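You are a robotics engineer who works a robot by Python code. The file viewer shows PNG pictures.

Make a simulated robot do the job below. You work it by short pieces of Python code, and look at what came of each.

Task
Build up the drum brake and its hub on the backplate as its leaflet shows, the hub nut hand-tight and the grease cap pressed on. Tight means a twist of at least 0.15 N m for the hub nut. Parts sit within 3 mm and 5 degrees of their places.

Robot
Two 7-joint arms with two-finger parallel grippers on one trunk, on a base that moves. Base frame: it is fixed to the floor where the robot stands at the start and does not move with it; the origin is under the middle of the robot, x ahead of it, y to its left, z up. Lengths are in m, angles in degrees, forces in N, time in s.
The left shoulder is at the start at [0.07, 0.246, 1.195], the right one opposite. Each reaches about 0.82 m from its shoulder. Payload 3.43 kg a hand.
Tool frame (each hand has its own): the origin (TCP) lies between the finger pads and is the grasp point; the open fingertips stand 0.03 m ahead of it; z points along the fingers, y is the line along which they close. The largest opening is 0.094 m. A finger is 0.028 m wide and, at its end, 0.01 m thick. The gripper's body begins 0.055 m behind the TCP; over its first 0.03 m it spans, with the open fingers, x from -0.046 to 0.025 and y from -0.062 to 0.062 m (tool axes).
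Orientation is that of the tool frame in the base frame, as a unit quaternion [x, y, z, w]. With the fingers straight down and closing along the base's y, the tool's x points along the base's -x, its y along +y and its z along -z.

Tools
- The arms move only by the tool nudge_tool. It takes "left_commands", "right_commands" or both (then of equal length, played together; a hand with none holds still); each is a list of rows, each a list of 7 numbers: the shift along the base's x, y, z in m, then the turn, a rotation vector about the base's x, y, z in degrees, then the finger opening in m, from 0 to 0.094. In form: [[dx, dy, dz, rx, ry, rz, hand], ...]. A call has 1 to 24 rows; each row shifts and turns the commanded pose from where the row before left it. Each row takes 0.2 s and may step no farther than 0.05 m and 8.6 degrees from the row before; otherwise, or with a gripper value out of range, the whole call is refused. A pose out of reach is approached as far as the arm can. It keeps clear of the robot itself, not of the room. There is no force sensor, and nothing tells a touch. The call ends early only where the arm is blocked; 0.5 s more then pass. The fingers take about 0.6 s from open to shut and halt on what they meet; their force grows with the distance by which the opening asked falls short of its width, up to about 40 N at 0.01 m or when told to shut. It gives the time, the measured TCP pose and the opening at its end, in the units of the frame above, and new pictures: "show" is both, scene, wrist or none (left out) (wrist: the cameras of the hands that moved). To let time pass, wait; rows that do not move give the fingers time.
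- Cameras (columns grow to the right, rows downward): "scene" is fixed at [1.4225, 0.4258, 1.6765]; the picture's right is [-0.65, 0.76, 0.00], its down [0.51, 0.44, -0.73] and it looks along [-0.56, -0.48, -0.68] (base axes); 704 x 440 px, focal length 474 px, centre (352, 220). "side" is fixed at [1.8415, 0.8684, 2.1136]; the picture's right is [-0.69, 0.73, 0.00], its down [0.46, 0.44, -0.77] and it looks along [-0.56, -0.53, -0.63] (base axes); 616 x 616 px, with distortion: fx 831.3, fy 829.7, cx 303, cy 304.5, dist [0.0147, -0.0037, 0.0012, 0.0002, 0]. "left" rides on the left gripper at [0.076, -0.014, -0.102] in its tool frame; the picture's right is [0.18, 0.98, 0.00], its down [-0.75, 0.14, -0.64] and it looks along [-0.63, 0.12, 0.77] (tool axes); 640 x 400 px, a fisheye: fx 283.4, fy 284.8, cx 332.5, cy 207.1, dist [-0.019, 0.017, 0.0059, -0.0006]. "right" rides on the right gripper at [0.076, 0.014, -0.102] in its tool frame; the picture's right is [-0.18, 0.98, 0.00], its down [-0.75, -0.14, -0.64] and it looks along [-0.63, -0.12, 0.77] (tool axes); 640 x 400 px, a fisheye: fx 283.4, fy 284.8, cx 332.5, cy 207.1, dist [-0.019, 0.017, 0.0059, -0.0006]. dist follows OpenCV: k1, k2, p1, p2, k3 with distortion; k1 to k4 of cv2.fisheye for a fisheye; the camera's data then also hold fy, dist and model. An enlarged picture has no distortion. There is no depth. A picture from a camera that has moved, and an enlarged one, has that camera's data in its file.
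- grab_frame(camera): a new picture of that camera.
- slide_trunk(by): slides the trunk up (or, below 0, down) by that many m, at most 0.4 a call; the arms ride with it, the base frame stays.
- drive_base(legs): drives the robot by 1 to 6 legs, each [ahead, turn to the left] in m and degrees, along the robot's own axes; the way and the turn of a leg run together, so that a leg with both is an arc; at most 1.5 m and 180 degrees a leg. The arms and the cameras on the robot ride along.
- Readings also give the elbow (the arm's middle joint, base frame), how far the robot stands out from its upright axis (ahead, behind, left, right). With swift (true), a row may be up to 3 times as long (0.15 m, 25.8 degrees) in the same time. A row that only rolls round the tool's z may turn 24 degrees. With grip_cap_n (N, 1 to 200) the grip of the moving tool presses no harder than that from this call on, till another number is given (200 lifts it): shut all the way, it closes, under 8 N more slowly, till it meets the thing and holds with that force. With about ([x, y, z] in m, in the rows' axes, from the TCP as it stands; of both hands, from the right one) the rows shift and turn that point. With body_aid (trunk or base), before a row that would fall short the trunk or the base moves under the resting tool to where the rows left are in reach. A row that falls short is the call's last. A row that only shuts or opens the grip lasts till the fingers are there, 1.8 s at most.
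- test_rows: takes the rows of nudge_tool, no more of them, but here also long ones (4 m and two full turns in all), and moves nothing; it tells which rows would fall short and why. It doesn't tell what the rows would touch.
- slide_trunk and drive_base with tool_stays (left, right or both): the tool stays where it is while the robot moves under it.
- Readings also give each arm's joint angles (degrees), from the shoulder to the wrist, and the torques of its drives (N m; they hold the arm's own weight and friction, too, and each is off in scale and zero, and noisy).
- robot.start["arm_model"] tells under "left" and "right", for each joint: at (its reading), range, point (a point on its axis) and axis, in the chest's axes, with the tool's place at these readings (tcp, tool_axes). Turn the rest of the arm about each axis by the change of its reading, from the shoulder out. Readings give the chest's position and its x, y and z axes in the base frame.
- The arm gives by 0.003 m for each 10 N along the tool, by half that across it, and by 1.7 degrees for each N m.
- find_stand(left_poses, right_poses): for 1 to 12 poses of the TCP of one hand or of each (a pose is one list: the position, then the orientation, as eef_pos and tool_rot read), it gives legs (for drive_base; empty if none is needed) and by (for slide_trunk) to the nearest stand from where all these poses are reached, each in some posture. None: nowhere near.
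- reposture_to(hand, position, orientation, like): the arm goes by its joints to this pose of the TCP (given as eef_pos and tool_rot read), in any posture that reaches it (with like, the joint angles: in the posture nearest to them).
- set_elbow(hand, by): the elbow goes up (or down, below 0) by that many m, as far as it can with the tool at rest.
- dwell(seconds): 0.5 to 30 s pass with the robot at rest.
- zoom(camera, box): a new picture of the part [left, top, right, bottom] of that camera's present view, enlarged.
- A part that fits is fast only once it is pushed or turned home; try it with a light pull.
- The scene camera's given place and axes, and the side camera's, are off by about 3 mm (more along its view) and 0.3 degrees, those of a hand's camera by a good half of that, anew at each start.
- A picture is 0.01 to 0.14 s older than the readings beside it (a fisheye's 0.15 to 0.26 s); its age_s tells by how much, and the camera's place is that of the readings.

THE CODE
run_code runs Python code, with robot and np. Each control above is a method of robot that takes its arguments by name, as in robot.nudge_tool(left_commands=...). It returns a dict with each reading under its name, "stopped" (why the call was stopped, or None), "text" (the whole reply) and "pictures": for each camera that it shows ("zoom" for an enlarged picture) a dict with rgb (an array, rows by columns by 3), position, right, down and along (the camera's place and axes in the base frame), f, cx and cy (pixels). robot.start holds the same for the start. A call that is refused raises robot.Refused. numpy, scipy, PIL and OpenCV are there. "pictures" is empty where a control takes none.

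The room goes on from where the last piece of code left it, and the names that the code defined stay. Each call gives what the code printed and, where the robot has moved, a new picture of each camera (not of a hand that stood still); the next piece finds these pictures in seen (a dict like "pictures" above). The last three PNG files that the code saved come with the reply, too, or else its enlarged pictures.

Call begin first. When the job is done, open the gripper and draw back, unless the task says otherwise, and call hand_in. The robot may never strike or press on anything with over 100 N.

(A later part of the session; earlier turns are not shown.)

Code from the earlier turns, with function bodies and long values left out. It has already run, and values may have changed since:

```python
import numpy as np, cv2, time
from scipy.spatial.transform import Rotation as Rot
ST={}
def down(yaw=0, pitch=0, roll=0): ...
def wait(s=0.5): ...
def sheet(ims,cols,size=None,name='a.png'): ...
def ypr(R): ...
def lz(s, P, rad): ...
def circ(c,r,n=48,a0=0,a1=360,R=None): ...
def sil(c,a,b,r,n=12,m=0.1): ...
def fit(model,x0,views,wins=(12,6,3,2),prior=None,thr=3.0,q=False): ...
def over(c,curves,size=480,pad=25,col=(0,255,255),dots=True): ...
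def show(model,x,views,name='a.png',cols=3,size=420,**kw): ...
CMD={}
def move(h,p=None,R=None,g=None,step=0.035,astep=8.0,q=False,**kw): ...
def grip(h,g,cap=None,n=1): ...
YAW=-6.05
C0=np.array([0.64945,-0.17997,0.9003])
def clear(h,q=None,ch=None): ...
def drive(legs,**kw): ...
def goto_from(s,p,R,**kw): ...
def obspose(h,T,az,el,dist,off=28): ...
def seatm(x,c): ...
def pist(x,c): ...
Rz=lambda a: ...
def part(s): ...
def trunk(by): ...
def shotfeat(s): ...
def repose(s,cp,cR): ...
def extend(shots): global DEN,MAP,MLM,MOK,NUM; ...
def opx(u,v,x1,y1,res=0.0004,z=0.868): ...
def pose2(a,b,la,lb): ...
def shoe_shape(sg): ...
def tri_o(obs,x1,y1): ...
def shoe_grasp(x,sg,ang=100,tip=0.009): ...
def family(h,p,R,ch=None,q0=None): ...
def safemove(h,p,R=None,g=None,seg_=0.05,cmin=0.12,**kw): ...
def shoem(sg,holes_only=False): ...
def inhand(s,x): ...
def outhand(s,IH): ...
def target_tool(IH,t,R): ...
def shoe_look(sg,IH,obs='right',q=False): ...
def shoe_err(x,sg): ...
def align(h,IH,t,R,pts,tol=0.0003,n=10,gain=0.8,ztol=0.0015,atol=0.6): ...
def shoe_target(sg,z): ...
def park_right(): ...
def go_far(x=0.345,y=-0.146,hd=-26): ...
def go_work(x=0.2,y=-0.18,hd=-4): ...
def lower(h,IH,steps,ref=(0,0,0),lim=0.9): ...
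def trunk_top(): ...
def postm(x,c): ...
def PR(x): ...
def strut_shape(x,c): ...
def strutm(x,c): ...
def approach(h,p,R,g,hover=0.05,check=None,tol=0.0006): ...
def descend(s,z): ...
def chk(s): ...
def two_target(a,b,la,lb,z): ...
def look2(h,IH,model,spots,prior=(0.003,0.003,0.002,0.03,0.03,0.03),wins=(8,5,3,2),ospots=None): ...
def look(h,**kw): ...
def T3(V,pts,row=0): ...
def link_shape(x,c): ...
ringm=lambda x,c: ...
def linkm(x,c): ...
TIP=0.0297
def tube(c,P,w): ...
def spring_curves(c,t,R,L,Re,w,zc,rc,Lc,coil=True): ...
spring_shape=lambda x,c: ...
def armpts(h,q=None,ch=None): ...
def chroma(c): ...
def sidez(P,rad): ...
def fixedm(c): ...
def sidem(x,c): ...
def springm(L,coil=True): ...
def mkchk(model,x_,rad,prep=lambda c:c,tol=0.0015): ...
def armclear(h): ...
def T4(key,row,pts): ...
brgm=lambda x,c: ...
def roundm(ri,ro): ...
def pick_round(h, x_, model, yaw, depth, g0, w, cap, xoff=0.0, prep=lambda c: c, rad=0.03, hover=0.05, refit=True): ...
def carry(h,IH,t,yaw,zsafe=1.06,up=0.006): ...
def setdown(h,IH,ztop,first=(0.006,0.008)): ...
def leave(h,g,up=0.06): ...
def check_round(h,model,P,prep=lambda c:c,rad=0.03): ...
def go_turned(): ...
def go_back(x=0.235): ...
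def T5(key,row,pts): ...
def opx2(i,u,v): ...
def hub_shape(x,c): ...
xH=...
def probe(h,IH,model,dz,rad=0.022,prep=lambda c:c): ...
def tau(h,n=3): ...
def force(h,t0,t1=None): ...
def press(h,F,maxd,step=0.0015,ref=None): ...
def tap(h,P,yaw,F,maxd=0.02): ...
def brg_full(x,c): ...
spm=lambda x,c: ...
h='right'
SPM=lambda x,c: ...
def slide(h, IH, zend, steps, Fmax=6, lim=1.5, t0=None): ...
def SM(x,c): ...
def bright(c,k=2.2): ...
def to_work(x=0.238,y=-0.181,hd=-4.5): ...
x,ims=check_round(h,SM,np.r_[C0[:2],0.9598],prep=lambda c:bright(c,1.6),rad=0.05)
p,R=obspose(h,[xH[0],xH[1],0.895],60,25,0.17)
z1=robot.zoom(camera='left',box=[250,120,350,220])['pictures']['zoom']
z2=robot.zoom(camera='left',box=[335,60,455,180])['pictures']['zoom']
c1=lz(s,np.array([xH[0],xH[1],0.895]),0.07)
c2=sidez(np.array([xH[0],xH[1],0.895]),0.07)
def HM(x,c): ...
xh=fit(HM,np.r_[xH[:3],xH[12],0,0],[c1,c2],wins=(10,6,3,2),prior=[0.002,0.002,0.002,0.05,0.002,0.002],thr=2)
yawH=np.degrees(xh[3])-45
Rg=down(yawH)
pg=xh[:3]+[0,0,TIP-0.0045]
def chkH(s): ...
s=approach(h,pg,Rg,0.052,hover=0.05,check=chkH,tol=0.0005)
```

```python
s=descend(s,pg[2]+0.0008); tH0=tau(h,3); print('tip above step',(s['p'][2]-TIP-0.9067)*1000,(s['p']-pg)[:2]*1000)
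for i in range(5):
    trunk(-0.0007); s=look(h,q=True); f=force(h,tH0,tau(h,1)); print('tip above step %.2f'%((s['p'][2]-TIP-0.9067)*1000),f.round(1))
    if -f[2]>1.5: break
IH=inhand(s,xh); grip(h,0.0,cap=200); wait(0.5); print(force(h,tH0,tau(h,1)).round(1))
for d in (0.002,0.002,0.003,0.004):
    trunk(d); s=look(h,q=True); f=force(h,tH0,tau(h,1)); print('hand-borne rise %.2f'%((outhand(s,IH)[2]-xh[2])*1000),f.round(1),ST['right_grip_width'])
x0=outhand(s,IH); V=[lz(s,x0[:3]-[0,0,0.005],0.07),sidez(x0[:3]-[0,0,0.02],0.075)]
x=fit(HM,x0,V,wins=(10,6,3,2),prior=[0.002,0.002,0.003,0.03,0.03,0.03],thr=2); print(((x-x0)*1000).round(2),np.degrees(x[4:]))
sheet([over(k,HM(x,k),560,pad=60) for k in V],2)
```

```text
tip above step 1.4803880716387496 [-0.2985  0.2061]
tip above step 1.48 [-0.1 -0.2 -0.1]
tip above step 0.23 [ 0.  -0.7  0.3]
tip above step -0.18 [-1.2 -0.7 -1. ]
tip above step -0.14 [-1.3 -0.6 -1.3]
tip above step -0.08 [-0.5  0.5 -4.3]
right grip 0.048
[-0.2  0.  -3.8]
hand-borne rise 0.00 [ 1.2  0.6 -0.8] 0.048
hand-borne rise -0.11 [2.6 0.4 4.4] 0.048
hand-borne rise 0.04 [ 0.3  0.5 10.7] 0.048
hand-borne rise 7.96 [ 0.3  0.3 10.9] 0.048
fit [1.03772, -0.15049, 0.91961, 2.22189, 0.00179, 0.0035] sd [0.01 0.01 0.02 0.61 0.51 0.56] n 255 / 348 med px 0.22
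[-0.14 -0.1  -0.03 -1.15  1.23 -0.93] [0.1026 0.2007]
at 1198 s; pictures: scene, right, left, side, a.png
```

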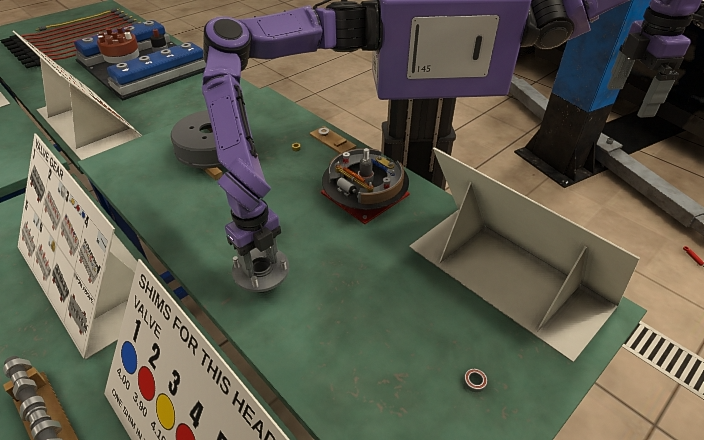

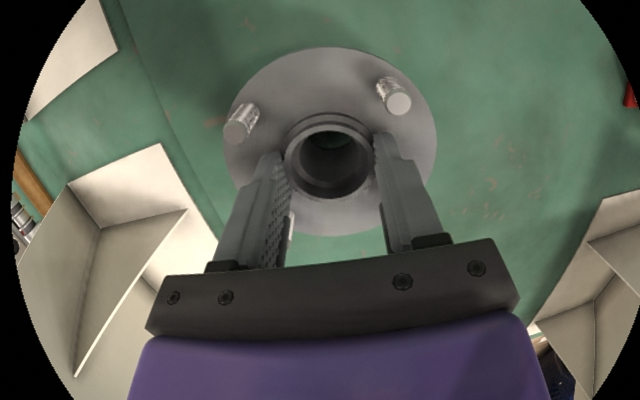

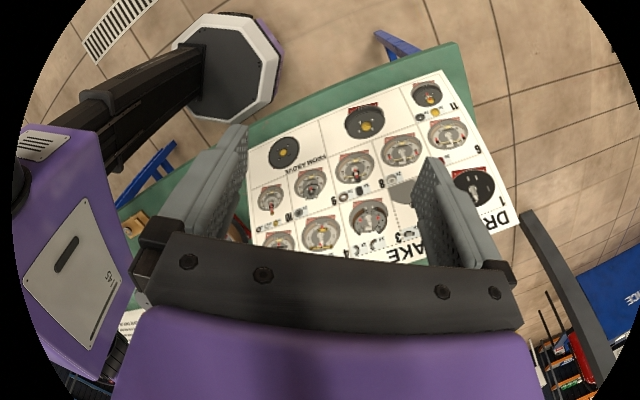

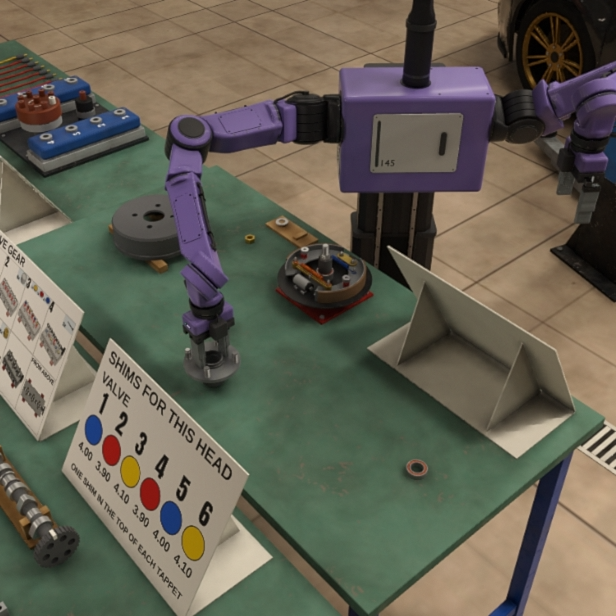

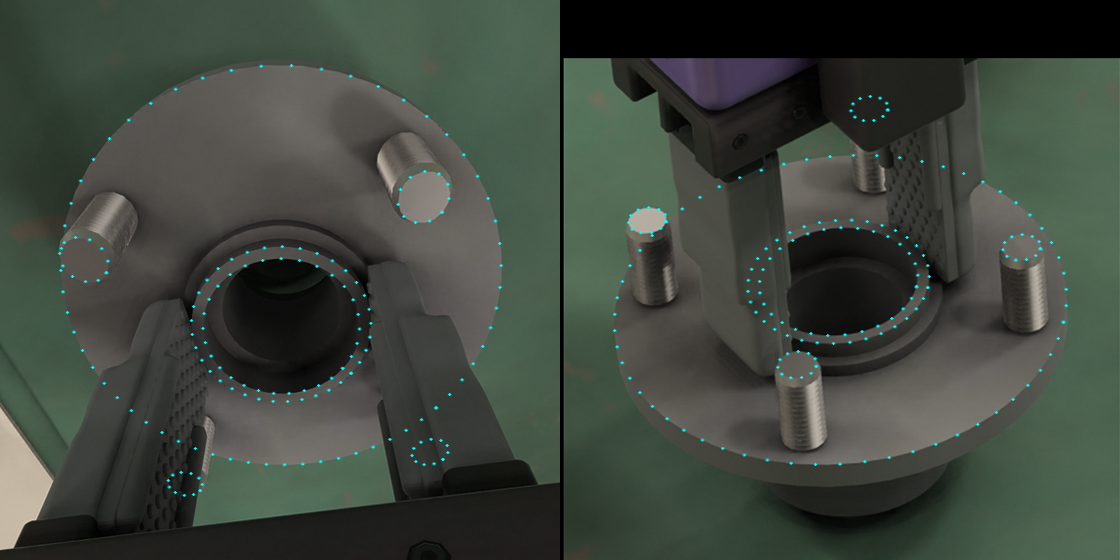

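```python
IH=inhand(s,x)
def refit(h,IH,model,rad,off=(0,0,0),prep=lambda c:c,side=True,prior=(0.002,0.002,0.003,0.03,0.03,0.03),size=480):
    s=look(h); x0=outhand(s,IH); P=x0[:3]+np.array(off); V=[prep(lz(s,P,rad))]+([prep(sidez(P,rad*1.1))] if side else [])
    x=fit(model,x0,V,wins=(10,6,3,2),prior=list(prior),thr=2); I2=inhand(s,x)
    print('  in-hand change mm',((I2[0]-IH[0])*1000).round(2),'deg',(I2[1]*IH[1].inv()).as_rotvec(degrees=True).round(2),'tilt',np.degrees(x[4:]).round(2),'g',s['g'])
    return s,x,I2,[over(k,model(x,k),size,pad=50) for k in V]
wait(5); s,x,I2,ims=refit(h,IH,HM,0.07,(0,0,-0.01))
assert abs(I2[0][2]-IH[0][2])<0.0004
trunk_top(); move(h,[1.02,-0.15,1.0],step=0.012,q=True); move(h,[0.88,-0.12,1.06],down(105),step=0.018,astep=4)
s,x,I2,ims=refit(h,IH,HM,0.07,(0,0,-0.01)); sheet(ims,2)
```

```text
look right n 28 tcp [ 1.0379 -0.15    0.9443] ypr [82.35 -0.06  0.16] corr [0.4 0.2 0.5] sd [0.1  0.11 0.08] res 0.36 g 0.048
fit [1.03782, -0.15039, 0.9196, 2.22287, 0.00066, 0.00276] sd [0.01 0.01 0.02 0.54 0.49 0.55] n 254 / 348 med px 0.17
  in-hand change mm [-0.02  0.11 -0.01] deg [ 0.04  0.07 -0.08] tilt [0.04 0.16] g 0.048
right pos [ 0.8748 -0.1167  1.0619] ypr [104.95  -0.     0.  ] err [-5.2  3.3  1.9] g 0.048 q [126  75  51 121 -54 -98  12] el [ 0.83 -0.45  1.3 ]
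look right n 29 tcp [ 0.8748 -0.1185  1.0629] ypr [104.94   0.04   0.02] corr [0.7 0.8 0.7] sd [0.15 0.14 0.07] res 0.43 g 0.048
fit [0.87503, -0.11893, 1.03836, 2.61621, 0.00218, 0.00124] sd [0.01 0.01 0.02 0.56 0.49 0.54] n 254 / 348 med px 0.17
  in-hand change mm [ 0.08  0.08 -0.15] deg [ 0.03  0.04 -0.03] tilt [0.12 0.07] g 0.048
at 1209 s; pictures: scene, right, left, side, a.png
```

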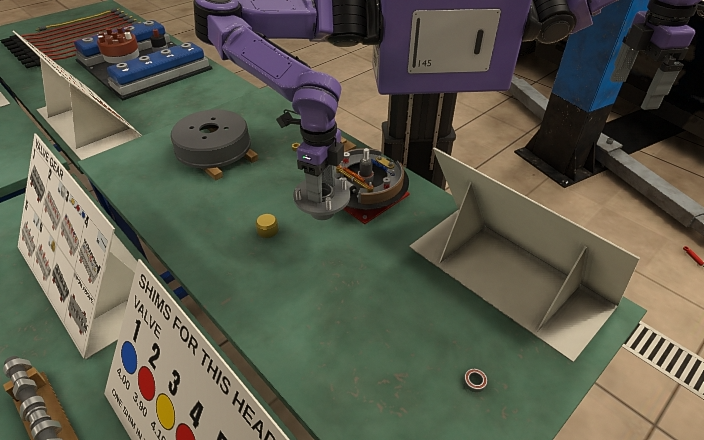

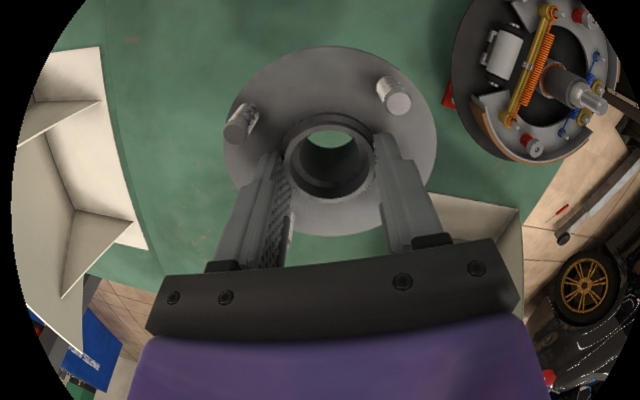

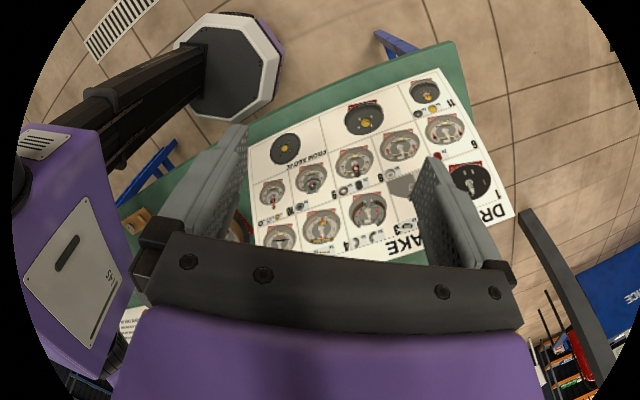

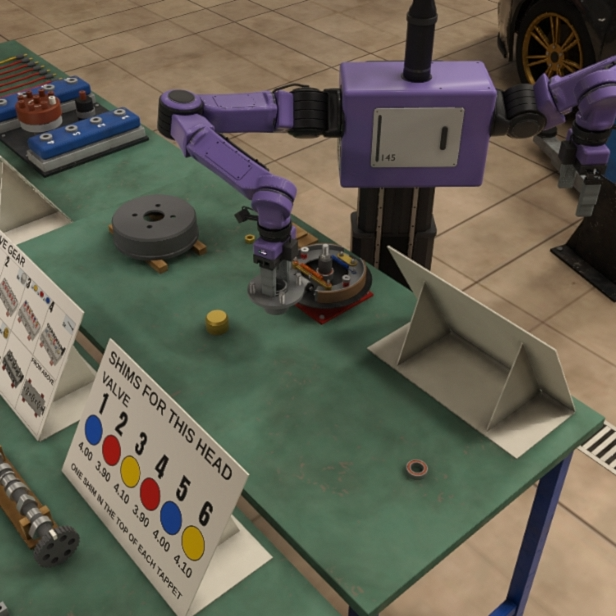

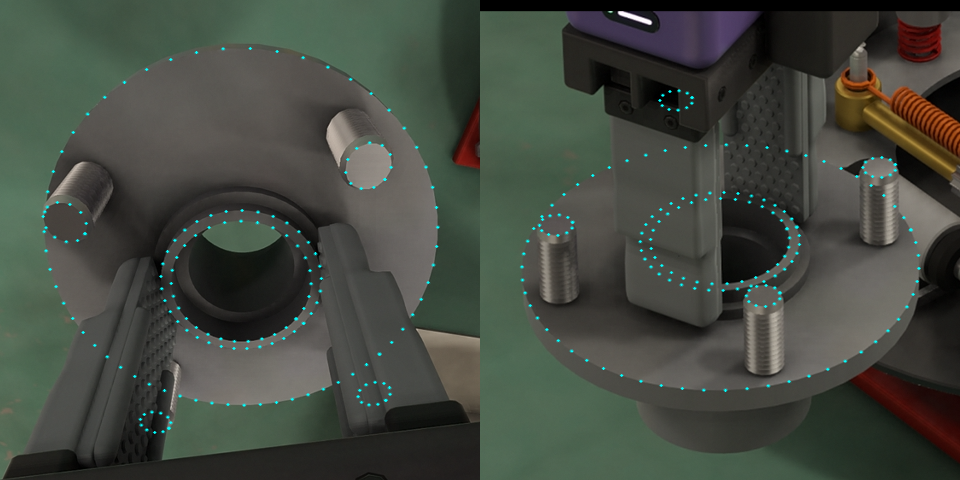

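```python
IH=I2
move(h,[0.87,-0.11,1.11],down(118),step=0.018,astep=4,q=True)
x0,y0,h0=ST['robot x, y, heading']; drive([[0,-3-h0],[0.236-x0,0]])
s,x,I2,ims=refit(h,IH,HM,0.07,(0,0,-0.01)); IH=I2
LH=0.0614
Rp=Rot.from_euler('z',YAW+45+90,degrees=True); t=np.r_[C0[:2],0.9955+LH+0.003]
pT,RT=target_tool(IH,t,Rp); print(pT,ypr(RT))
move(h,[pT[0],pT[1]-0.08,1.11],RT,step=0.02,astep=4,q=True); move(h,pT+[0,0,0.022],RT,step=0.015); s=look(h)
goto_from(s,pT+[0,0,0.004],RT,step=0.008,q=True)
s=align(h,IH,t,Rp,[0,0,-LH],tol=0.0005,atol=0.35,ztol=0.003)
s,x,I2,ims=refit(h,IH,HM,0.07,(0,0,-0.02)); sheet(ims,2); print((x[:3]+PR(x).apply([0,0,-LH])-C0)*1000,np.degrees(x[3]))
```

```text
drive None [0.2382, -0.1872, -2.8] chest [0.2341, -0.187, 1.2554]
look right n 35 tcp [ 0.6504 -0.5161  1.1082] ypr [71.21 -0.05 -0.07] corr [ 1.  -0.4 -0.1] sd [0.21 0.24 0.09] res 0.29 g 0.048
fit [0.65022, -0.5166, 1.08401, 2.02901, 0.00143, -0.00163] sd [0.02 0.02 0.02 0.59 0.44 0.46] n 278 / 348 med px 0.33
  in-hand change mm [ 0.07  0.11 -0.29] deg [ 0.01 -0.06 -0.09] tilt [ 0.08 -0.09] g 0.048
[ 0.6495 -0.1794  1.0841] [83.9  -0.16 -0.01]
right pos [ 0.6466 -0.1777  1.1055] ypr [84.   -0.25  0.07] err [-2.9  1.7 -0.6] g 0.048 q [119  14  69 103 -40 -86  19] el [ 0.55 -0.49  1.39]
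look right n 16 tcp [ 0.6466 -0.179   1.1055] ypr [84.   -0.38  0.09] corr [-1.1  0.2  0.5] sd [0.22 0.26 0.15] res 0.23 g 0.048
  align n 22 max 0.89 [-0.77 -0.45 -5.1 ] [-0.19  0.17 -0.08]
  align n 22 max 0.54 [-0.2   0.5  -0.86] [-0.17  0.14 -0.08]
  align n 22 max 0.32 [ 0.17  0.27 -0.76] [-0.18  0.16 -0.08]
look right n 22 tcp [ 0.6492 -0.18    1.0849] ypr [83.99  0.05 -0.14] corr [ 0.3 -0.   0.2] sd [0.17 0.21 0.13] res 0.22 g 0.048
fit [0.64928, -0.18046, 1.06037, 2.25048, 0.00247, -0.00139] sd [0.02 0.01 0.02 0.59 0.49 0.49] n 263 / 348 med px 0.32
  in-hand change mm [-0.05 -0.15  0.32] deg [-0.07  0.06  0.1 ] tilt [ 0.14 -0.08] g 0.048
[-0.0829 -0.3415 98.6733] 128.94328705133304
at 1225 s; pictures: scene, right, left, side, a.png
```

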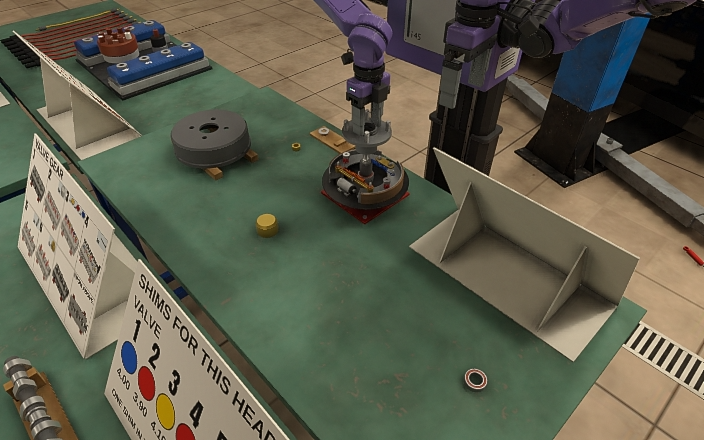

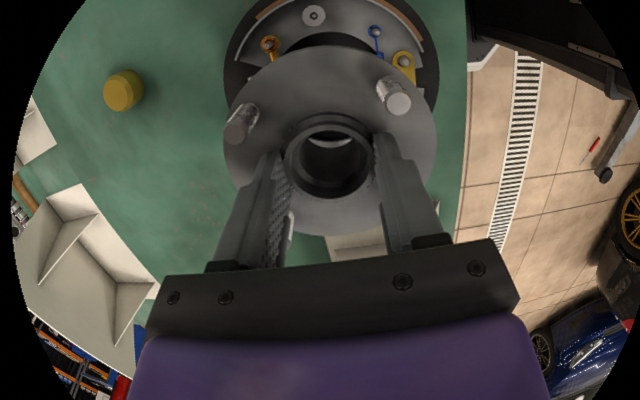

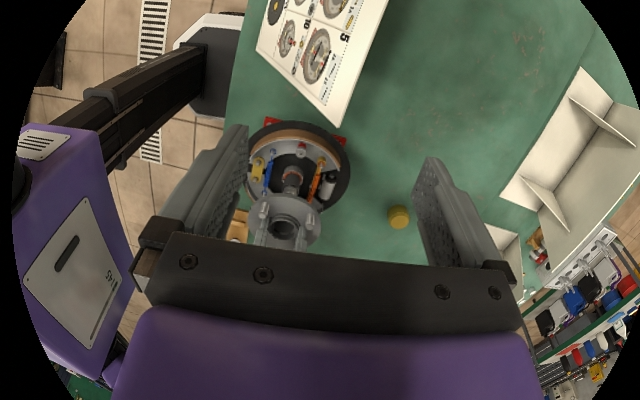

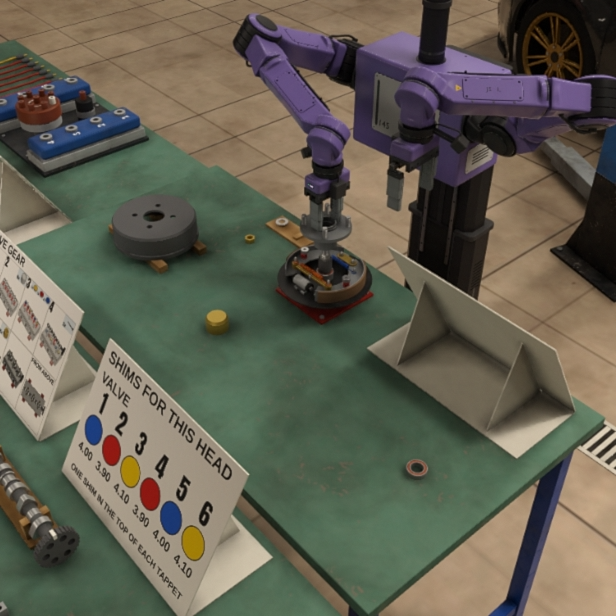

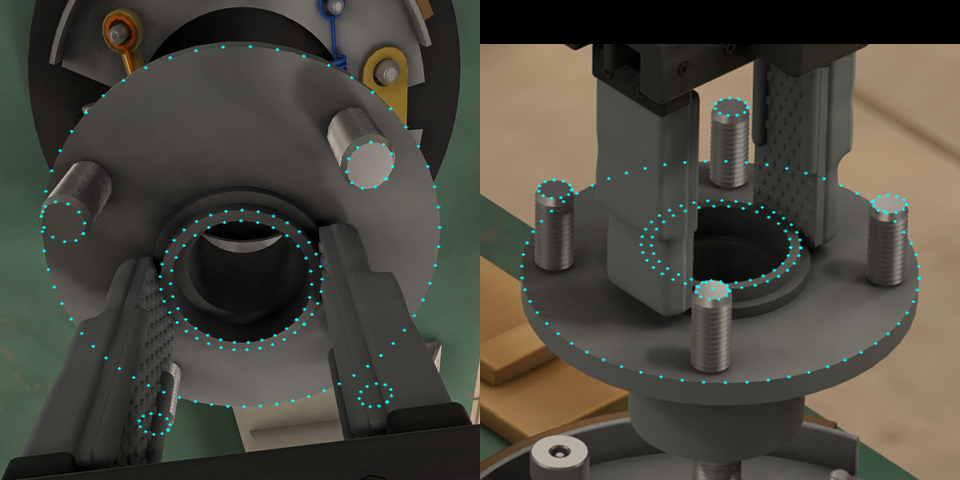

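```python
IH=I2; t=np.r_[C0[0],C0[1]+0.0003,t[2]]
s=align(h,IH,t,Rp,[0,0,-LH],tol=0.00035,atol=0.35,ztol=0.003)
s=slide(h,IH,1.012,[0.012],Fmax=5); t0=s['t0']
s=slide(h,IH,1.003,[0.002,0.002,0.002,0.003],Fmax=5,t0=t0)
if not s['contact']: s=slide(h,IH,0.985,[0.009],Fmax=5,t0=t0)
if not s['contact']: s=slide(h,IH,0.974,[0.002,0.002,0.002,0.003],Fmax=5,t0=t0)
s,x,I2,ims=refit(h,IH,HM,0.07,(0,0,-0.02)); sheet(ims,2); print((x[:3]-C0)*1000,np.degrees(x[3]))
```

```text
align n 22 max 0.57 [ 0.06  0.56 -0.42] [-0.12  0.08  0.02]
  align n 22 max 0.65 [ 0.02  0.65 -0.43] [-0.14  0.08  0.02]
  align n 24 max 1.16 [-1.03  0.54 -0.34] [-0.14  0.09  0.02]
  align n 23 max 0.45 [ 0.02 -0.45 -0.19] [-0.13  0.11  0.02]
  align n 22 max 0.50 [-0.01 -0.5  -0.17] [-0.14  0.1   0.02]
  align n 23 max 0.52 [-0.04 -0.52 -0.18] [-0.13  0.09  0.02]
  align n 23 max 0.95 [ 0.93  0.15 -0.2 ] [-0.16  0.07  0.02]
  align n 22 max 1.00 [0.8  0.6  0.02] [-0.16  0.07  0.02]
  align n 22 max 0.86 [-0.81 -0.29  0.28] [-0.15  0.11  0.02]
  align n 22 max 0.84 [-0.49 -0.69  0.36] [-0.13  0.09  0.02]
  align n 22 max 0.60 [ 0.55 -0.25 -0.64] [-0.14  0.09  0.02]
  z 1.0483 xy [-0.16  0.82] lag -0.2 F [-0.4  0.5  0.3] n 27
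  z 1.0359 xy [-0.49  0.24] lag -0.5 F [-0.2 -0.1  0.3] n 28
  z 1.0239 xy [-0.15  0.58] lag -0.6 F [ 0.5  0.8 -0.5] n 31
  z 1.0121 xy [-0.14  0.53] lag -0.5 F [-0.4  0.2  0.4] n 32
  z 1.0100 xy [-0.79  0.69] lag -0.1 F [-0.4 -0.   0.5] n 32
  z 1.0080 xy [-0.7   0.43] lag -0.1 F [-0.   0.7 -0.3] n 32
  z 1.0060 xy [-1.17  0.68] lag -0.1 F [ 0.5  1.1 -0.9] n 31
  z 1.0031 xy [-0.48  0.55] lag -0.1 F [-0.3  0.5  0.4] n 30
  z 0.9942 xy [-0.96  0.26] lag -0.0 F [ 0.3  0.6 -0.2] n 30
  z 0.9852 xy [-0.5   0.64] lag -0.0 F [ 0.2  0.8 -0.2] n 31
  z 0.9831 xy [-0.68  0.39] lag 0.1 F [-0.   0.2  0. ] n 30
  z 0.9811 xy [-0.94  0.45] lag 0.0 F [-0.9  0.4  0.4] n 30
  z 0.9795 xy [-0.64  0.76] lag 0.4 F [-0.6  0.5  0.3] n 29
  z 0.9760 xy [-0.66  0.47] lag -0.0 F [ 0.5  1.  -0.3] n 27
  z 0.9739 xy [-0.65 -0.14] lag -0.2 F [-0.4  0.5  0.3] n 26
look right n 26 tcp [ 0.6488 -0.1795  0.9985] ypr [83.99  0.05 -0.14] corr [ 0.7 -0.1  0.2] sd [0.1  0.16 0.11] res 0.25 g 0.048
fit [0.64888, -0.17995, 0.97391, 2.25049, 0.00157, -0.00219] sd [0.01 0.01 0.02 0.54 0.53 0.5 ] n 266 / 348 med px 0.29
  in-hand change mm [-0.03  0.01  0.04] deg [0.05 0.05 0.  ] tilt [ 0.09 -0.13] g 0.048
[-0.5702  0.0177 73.609 ] 128.94369316689287
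at 1258 s; pictures: scene, right, left, side, a.png
```

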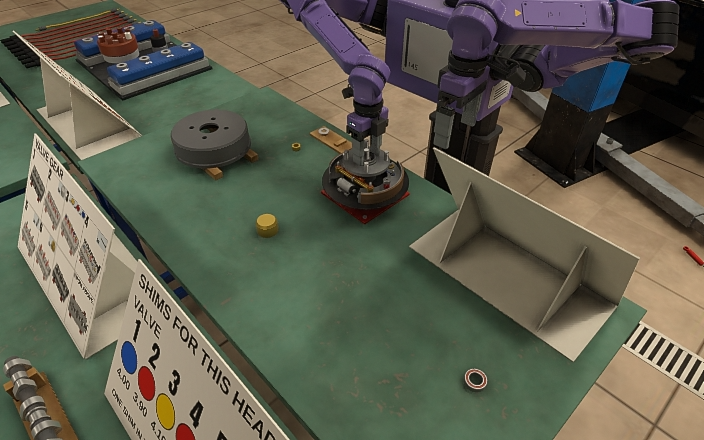

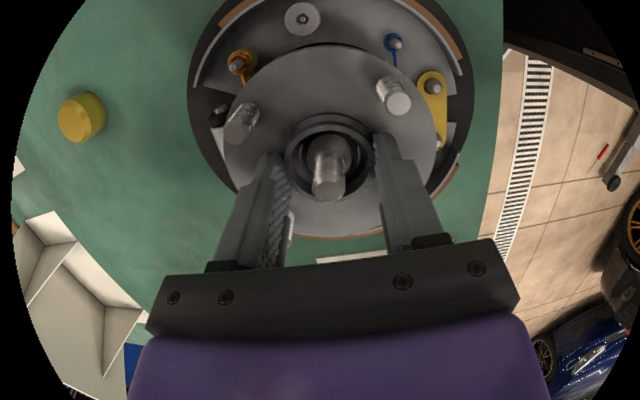

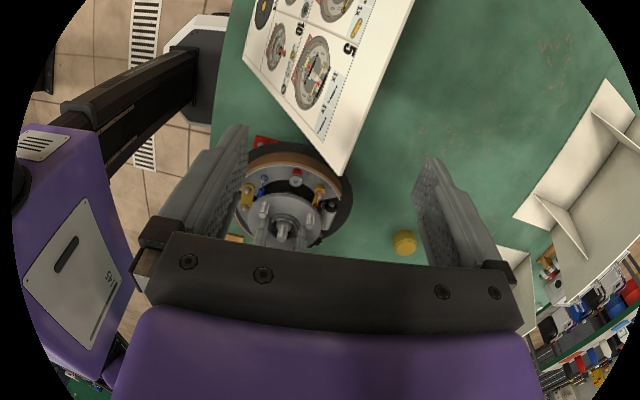

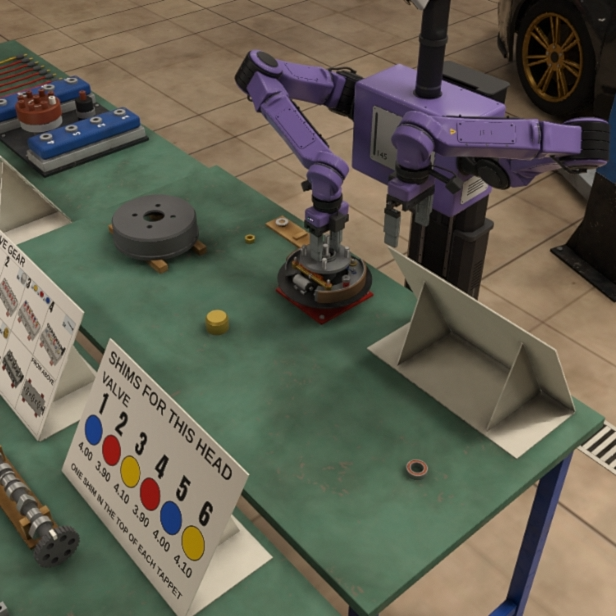

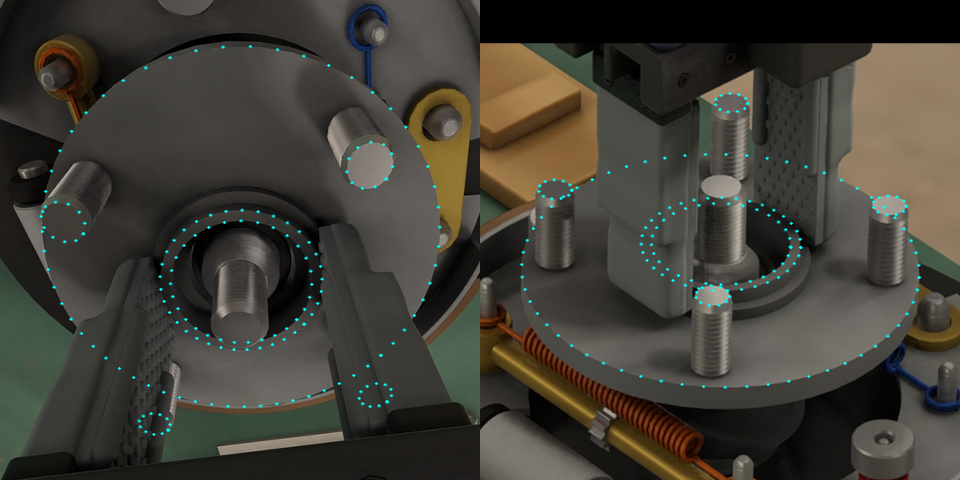

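```python
print(ST['left_eef_pos'])
s=slide(h,IH,0.966,[0.002,0.0015,0.002],Fmax=17,t0=t0)
print(ST['left_eef_pos'])
f=force(h,t0,tau(h,2)); print(f)
trunk(0.002); print(force(h,t0,tau(h,1)))
leave(h,0.056,up=0.03)
s=look(h); P=np.r_[C0[:2],0.9707]; V=[lz(s,P,0.07),sidez(P,0.075)]
xh2=fit(HM,np.r_[P,x[3],0,0],V,wins=(10,6,3,2),prior=[0.002,0.002,0.003,0.05,0.03,0.03],thr=2); print((xh2[:3]-C0)*1000,np.degrees(xh2[3:]))
sheet([over(k,HM(xh2,k),560,pad=40) for k in V],2)
```

```text
[0.6798, 0.0651, 1.1879]
  z 0.9717 xy [-0.32  0.83] lag -0.2 F [-0.3 -0.4  0.5] n 26
  z 0.9705 xy [-0.63  0.87] lag 0.2 F [-0.3  0.9  0.3] n 27
  z 0.9700 xy [-0.8   0.46] lag 1.6 F [-0.8 -2.  -3.8] n 28
  z 0.9702 xy [-0.78  0.55] lag 3.8 F [-1.5 -2.1 -8.5] n 28
  z 0.9700 xy [-0.9   0.54] lag 5.6 F [ -2.3  -1.9 -13.3] n 26
  z 0.9700 xy [-0.91  0.52] lag 7.6 F [ -2.   -1.8 -17.4] n 26
  contact
[0.6768, 0.0646, 1.1753]
[ -2.3538  -2.6689 -16.7581]
[ -0.079   -0.1025 -13.5049]
right grip 0.0554
right grip 0.0939
look right n 15 tcp [ 0.6476 -0.1789  1.1166] ypr [84.   -0.03 -0.06] corr [ 0.6 -0.  -0. ] sd [0.27 0.3  0.15] res 0.31 g 0.0939
fit [0.64862, -0.17941, 0.97005, 2.24983, 0.00177, 0.00108] sd [0.01 0.01 0.02 0.58 0.53 0.51] n 319 / 348 med px 0.36
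[-0.8285  0.5609 69.7533] [128.9058   0.1014   0.0618]
at 1274 s; pictures: scene, right, left, side, a.png
```

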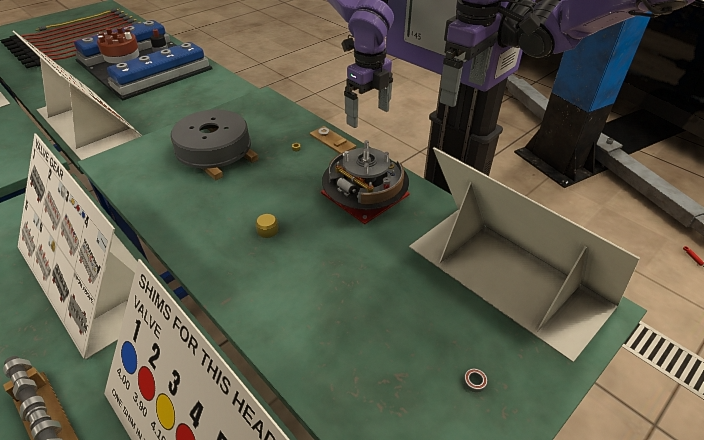

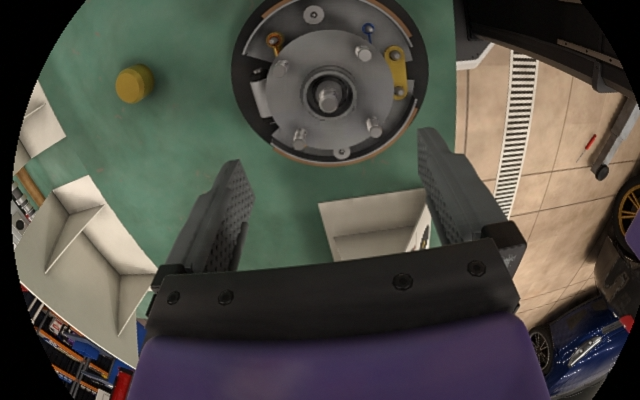

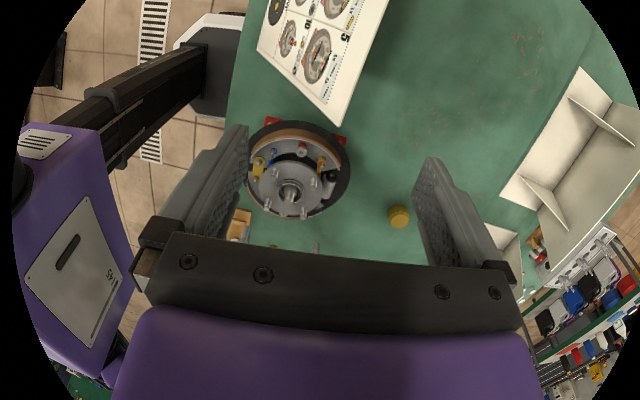

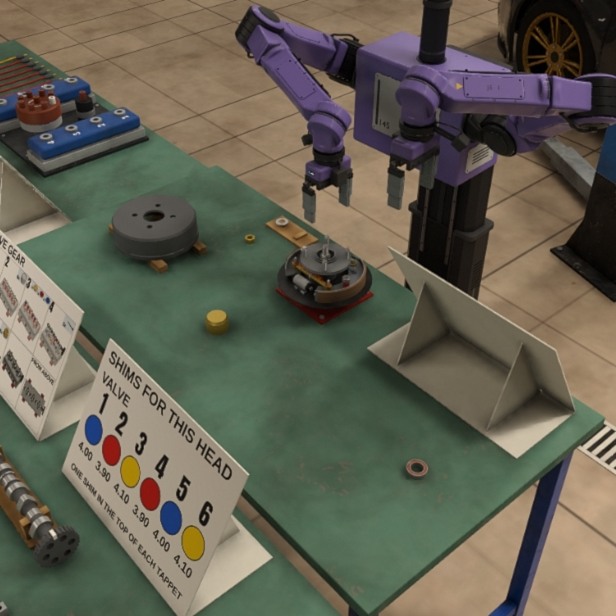

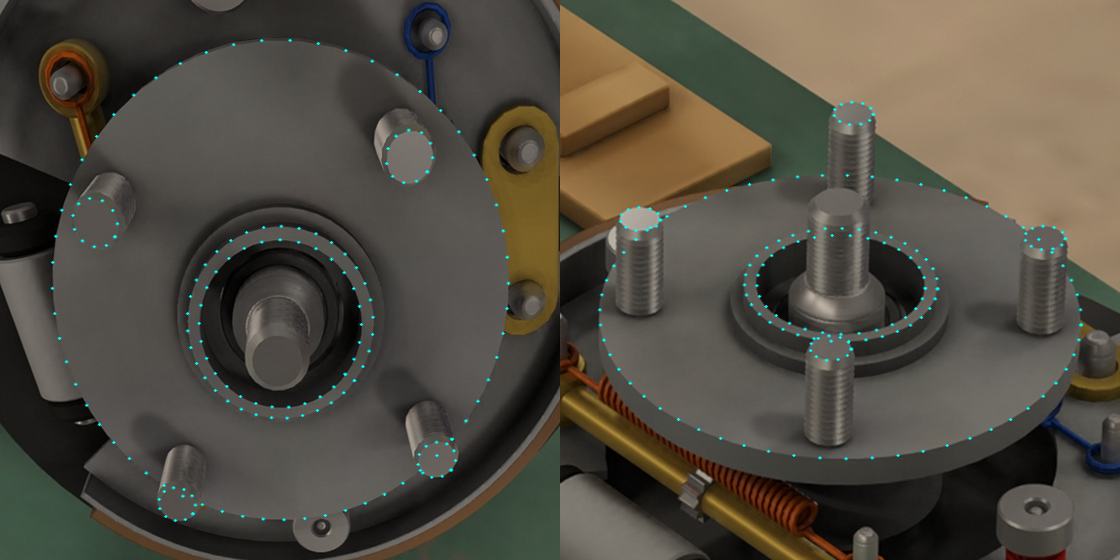

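```python
xh=xh2.copy(); Rg=down(np.degrees(xh[3])-45); pg=xh[:3]+[0,0,TIP-0.0045]
s=approach(h,pg,Rg,0.0525,hover=0.05,check=None,tol=0.0006)
c=lz(s,xh[:3],0.07); xx=fit(HM,xh,[c],wins=(8,4,2),prior=[1,1,0.0003,1,0.002,0.002],thr=2,q=True); c2=lz(s,np.r_[C0[:2],0.985],0.025)
SPT=lambda x,c:[circ([x[0],x[1],0.9955],0.0059,20)]+sil(c,[x[0],x[1],0.973],[x[0],x[1],0.992],0.008)
xs2=fit(SPT,C0[:2].copy(),[c2,sidez(np.r_[C0[:2],0.985],0.03)],wins=(8,4,2),thr=2); print('hub',(xx[:2]-C0[:2])*1000,'spindle',(xs2-C0[:2])*1000)
s=descend(s,pg[2]); tH0=tau(h,2); print('tip above step',(s['p'][2]-TIP-(xh[2]-0.005))*1000)
IH=inhand(s,xh); grip(h,0.0,cap=200)
for d in (0.004,0.002,0.001):
    trunk(d); wait(0.5); s=look(h,q=True); f=force(h,tH0); z=(outhand(s,IH)[2]-xh[2])*1000; print('rise %.2f'%z,f.round(1))
    if z>1.5: break
s,x,I2,ims=refit(h,IH,HM,0.07,(0,0,-0.01)); IH=I2; print((x[:3]-C0)*1000); sheet(ims+[over(c2,SPT(xs2,c2),480,pad=60)],3)
```

```text
right pos [ 0.6525 -0.1788  1.0457] ypr [84.   -0.01  0.16] err [3.9 0.6 0.4] g 0.0521 q [113  12  65 102 -48 -79  18] el [ 0.56 -0.48  1.36]
look right n 29 tcp [ 0.6519 -0.1791  1.0464] ypr [83.98  0.04 -0.03] corr [-0.4  0.  -0.2] sd [0.13 0.17 0.12] res 0.24 g 0.0521
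  servo n 29 err mm [ 0.88 -0.83  0.75] deg [-0.03  0.05 -0.07]
  servo n 27 err mm [ 0.87  0.58 -0.1 ] deg [-0.05  0.06  0.45]
  servo n 27 err mm [-0.22  0.68  0.09] deg [-0.03  0.05 -0.05]
  servo n 28 err mm [ 0.4  -0.17  0.26] deg [-0.02  0.07 -0.06]
fit [0.64889, -0.18029] sd [0.01 0.02] n 53 / 88 med px 0.71
hub [-0.9272  0.5397] spindle [-0.556  -0.3206]
tip above step 0.7343251456999322
right grip 0.0477
rise 0.00 [ 0.5  1.3 10.5]
rise 1.80 [ 0.2  1.2 10.7]
look right n 27 tcp [ 0.6491 -0.1796  0.9973] ypr [83.95  0.02  0.06] corr [ 0.1  0.7 -0.5] sd [0.1  0.15 0.11] res 0.26 g 0.0477
fit [0.64916, -0.17977, 0.97192, 2.24983, 0.00154, 0.00205] sd [0.02 0.01 0.02 0.57 0.52 0.53] n 264 / 348 med px 0.33
  in-hand change mm [-0.02  0.36 -0.05] deg [ 0.03  0.02 -0.01] tilt [0.09 0.12] g 0.0477
[-0.2881  0.2018 71.6165]
at 1289 s; pictures: scene, right, left, side, a.png
```

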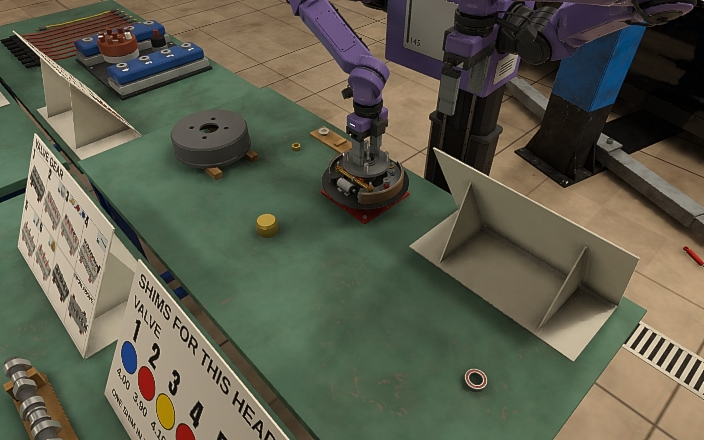

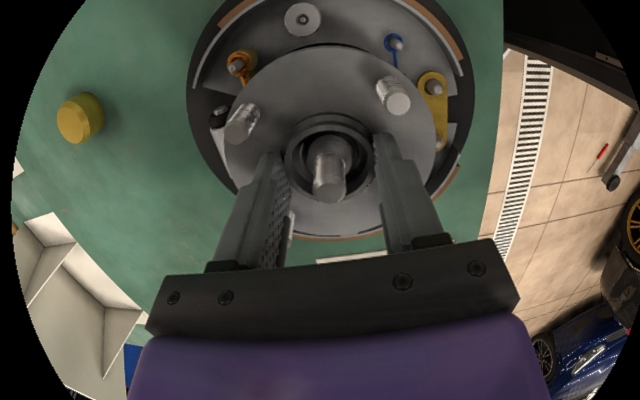

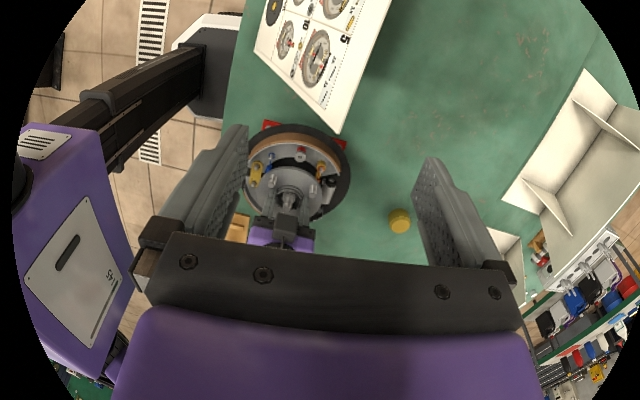

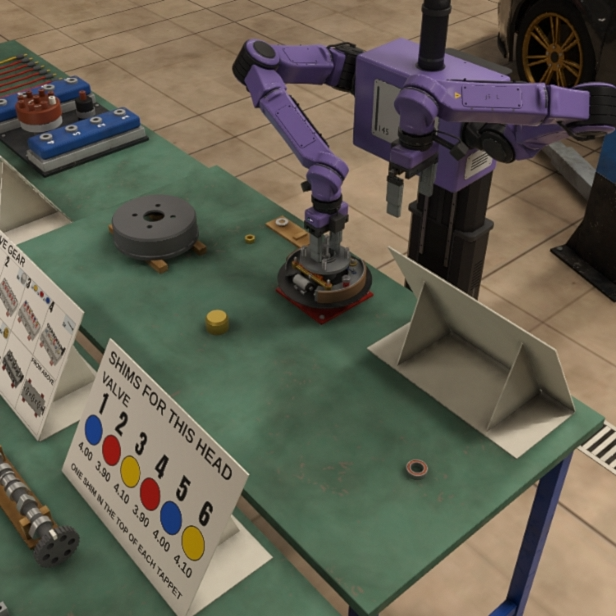

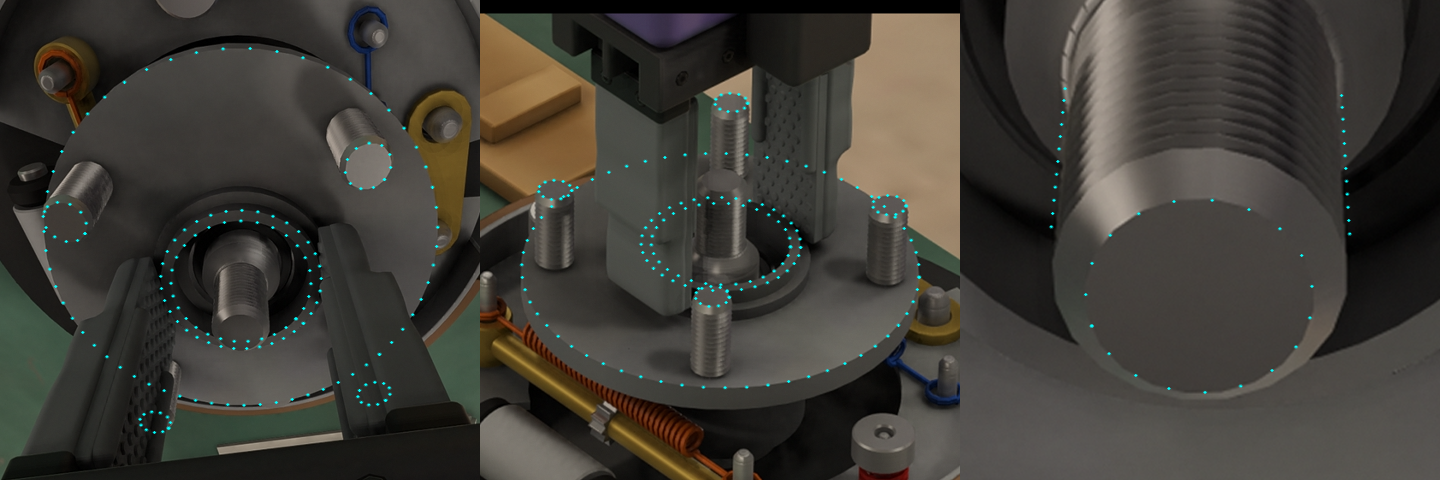

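```python
for d in (0.002,0.002,0.0015):
    trunk(-d); s=look(h,q=True); f=force(h,tH0); x0=outhand(s,IH); print(((x0[:3]-C0)*1000).round(2),f.round(1))
    if f[2]<5: break
leave(h,0.056,up=0.06)
s=look(h); P=np.r_[C0[:2],0.9700]; V=[lz(s,P,0.07),sidez(P,0.075)]
xh2=fit(HM,np.r_[P,x[3],0,0],V,wins=(10,6,3,2),prior=[0.002,0.002,0.003,0.05,0.03,0.03],thr=2); print((xh2[:3]-C0)*1000,np.degrees(xh2[3:]))
sheet([over(k,HM(xh2,k),480,pad=40) for k in V],2)
assert np.linalg.norm(xh2[:2]-C0[:2])<0.0009
move(h,[0.62,-0.30,1.14],down(65),q=True); move(h,[0.56,-0.60,1.20],down(65))
x0,y0,h0=ST['robot x, y, heading']; a=np.degrees(np.arctan2(-0.03-y0,0.335-x0)); d=np.hypot(-0.03-y0,0.335-x0)
drive([[0,a-h0],[d,0],[0,62-a]])
print(ST['robot x, y, heading'],ST['right_eef_pos'],ST['right_elbow'],clear(h),CMD[h][0])
```

```text
[-0.81  0.29 69.56] [ 0.1  0.5 10.4]
[-0.73  0.26 69.62] [-0.6 -1.4  5.6]
[-0.74  0.27 69.65] [-2.3 -2.8  0.4]
right grip 0.0557
right grip 0.0938
look right n 20 tcp [ 0.648  -0.1774  1.0779] ypr [83.92  0.04 -0.04] corr [ 0.4  0.2 -0.3] sd [0.2  0.25 0.18] res 0.27 g 0.0938
fit [0.64867, -0.17972, 0.96999, 2.25, 0.00062, 0.0005] sd [0.01 0.01 0.02 0.51 0.49 0.46] n 322 / 348 med px 0.27
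[-0.777   0.2467 69.6908] [128.9155   0.0355   0.0289]
right pos [ 0.5647 -0.6027  1.2013] ypr [65.25 -0.13  0.22] err [ 4.7 -2.7  1.3] g 0.0938 q [ 152   98   55  125  -13 -156   31] el [ 0.29 -0.72  1.24]
drive None [0.3345, -0.0303, 61.1] chest [0.3371, -0.028, 1.2618]
[0.3345, -0.0303, 61.1] [0.8565, 0.0812, 1.2031] [0.842, -0.2172, 1.2447] [0.199 0.275 0.186] [0.8563 0.0809 1.2033]
at 1307 s; pictures: scene, right, left, side, a.png
```

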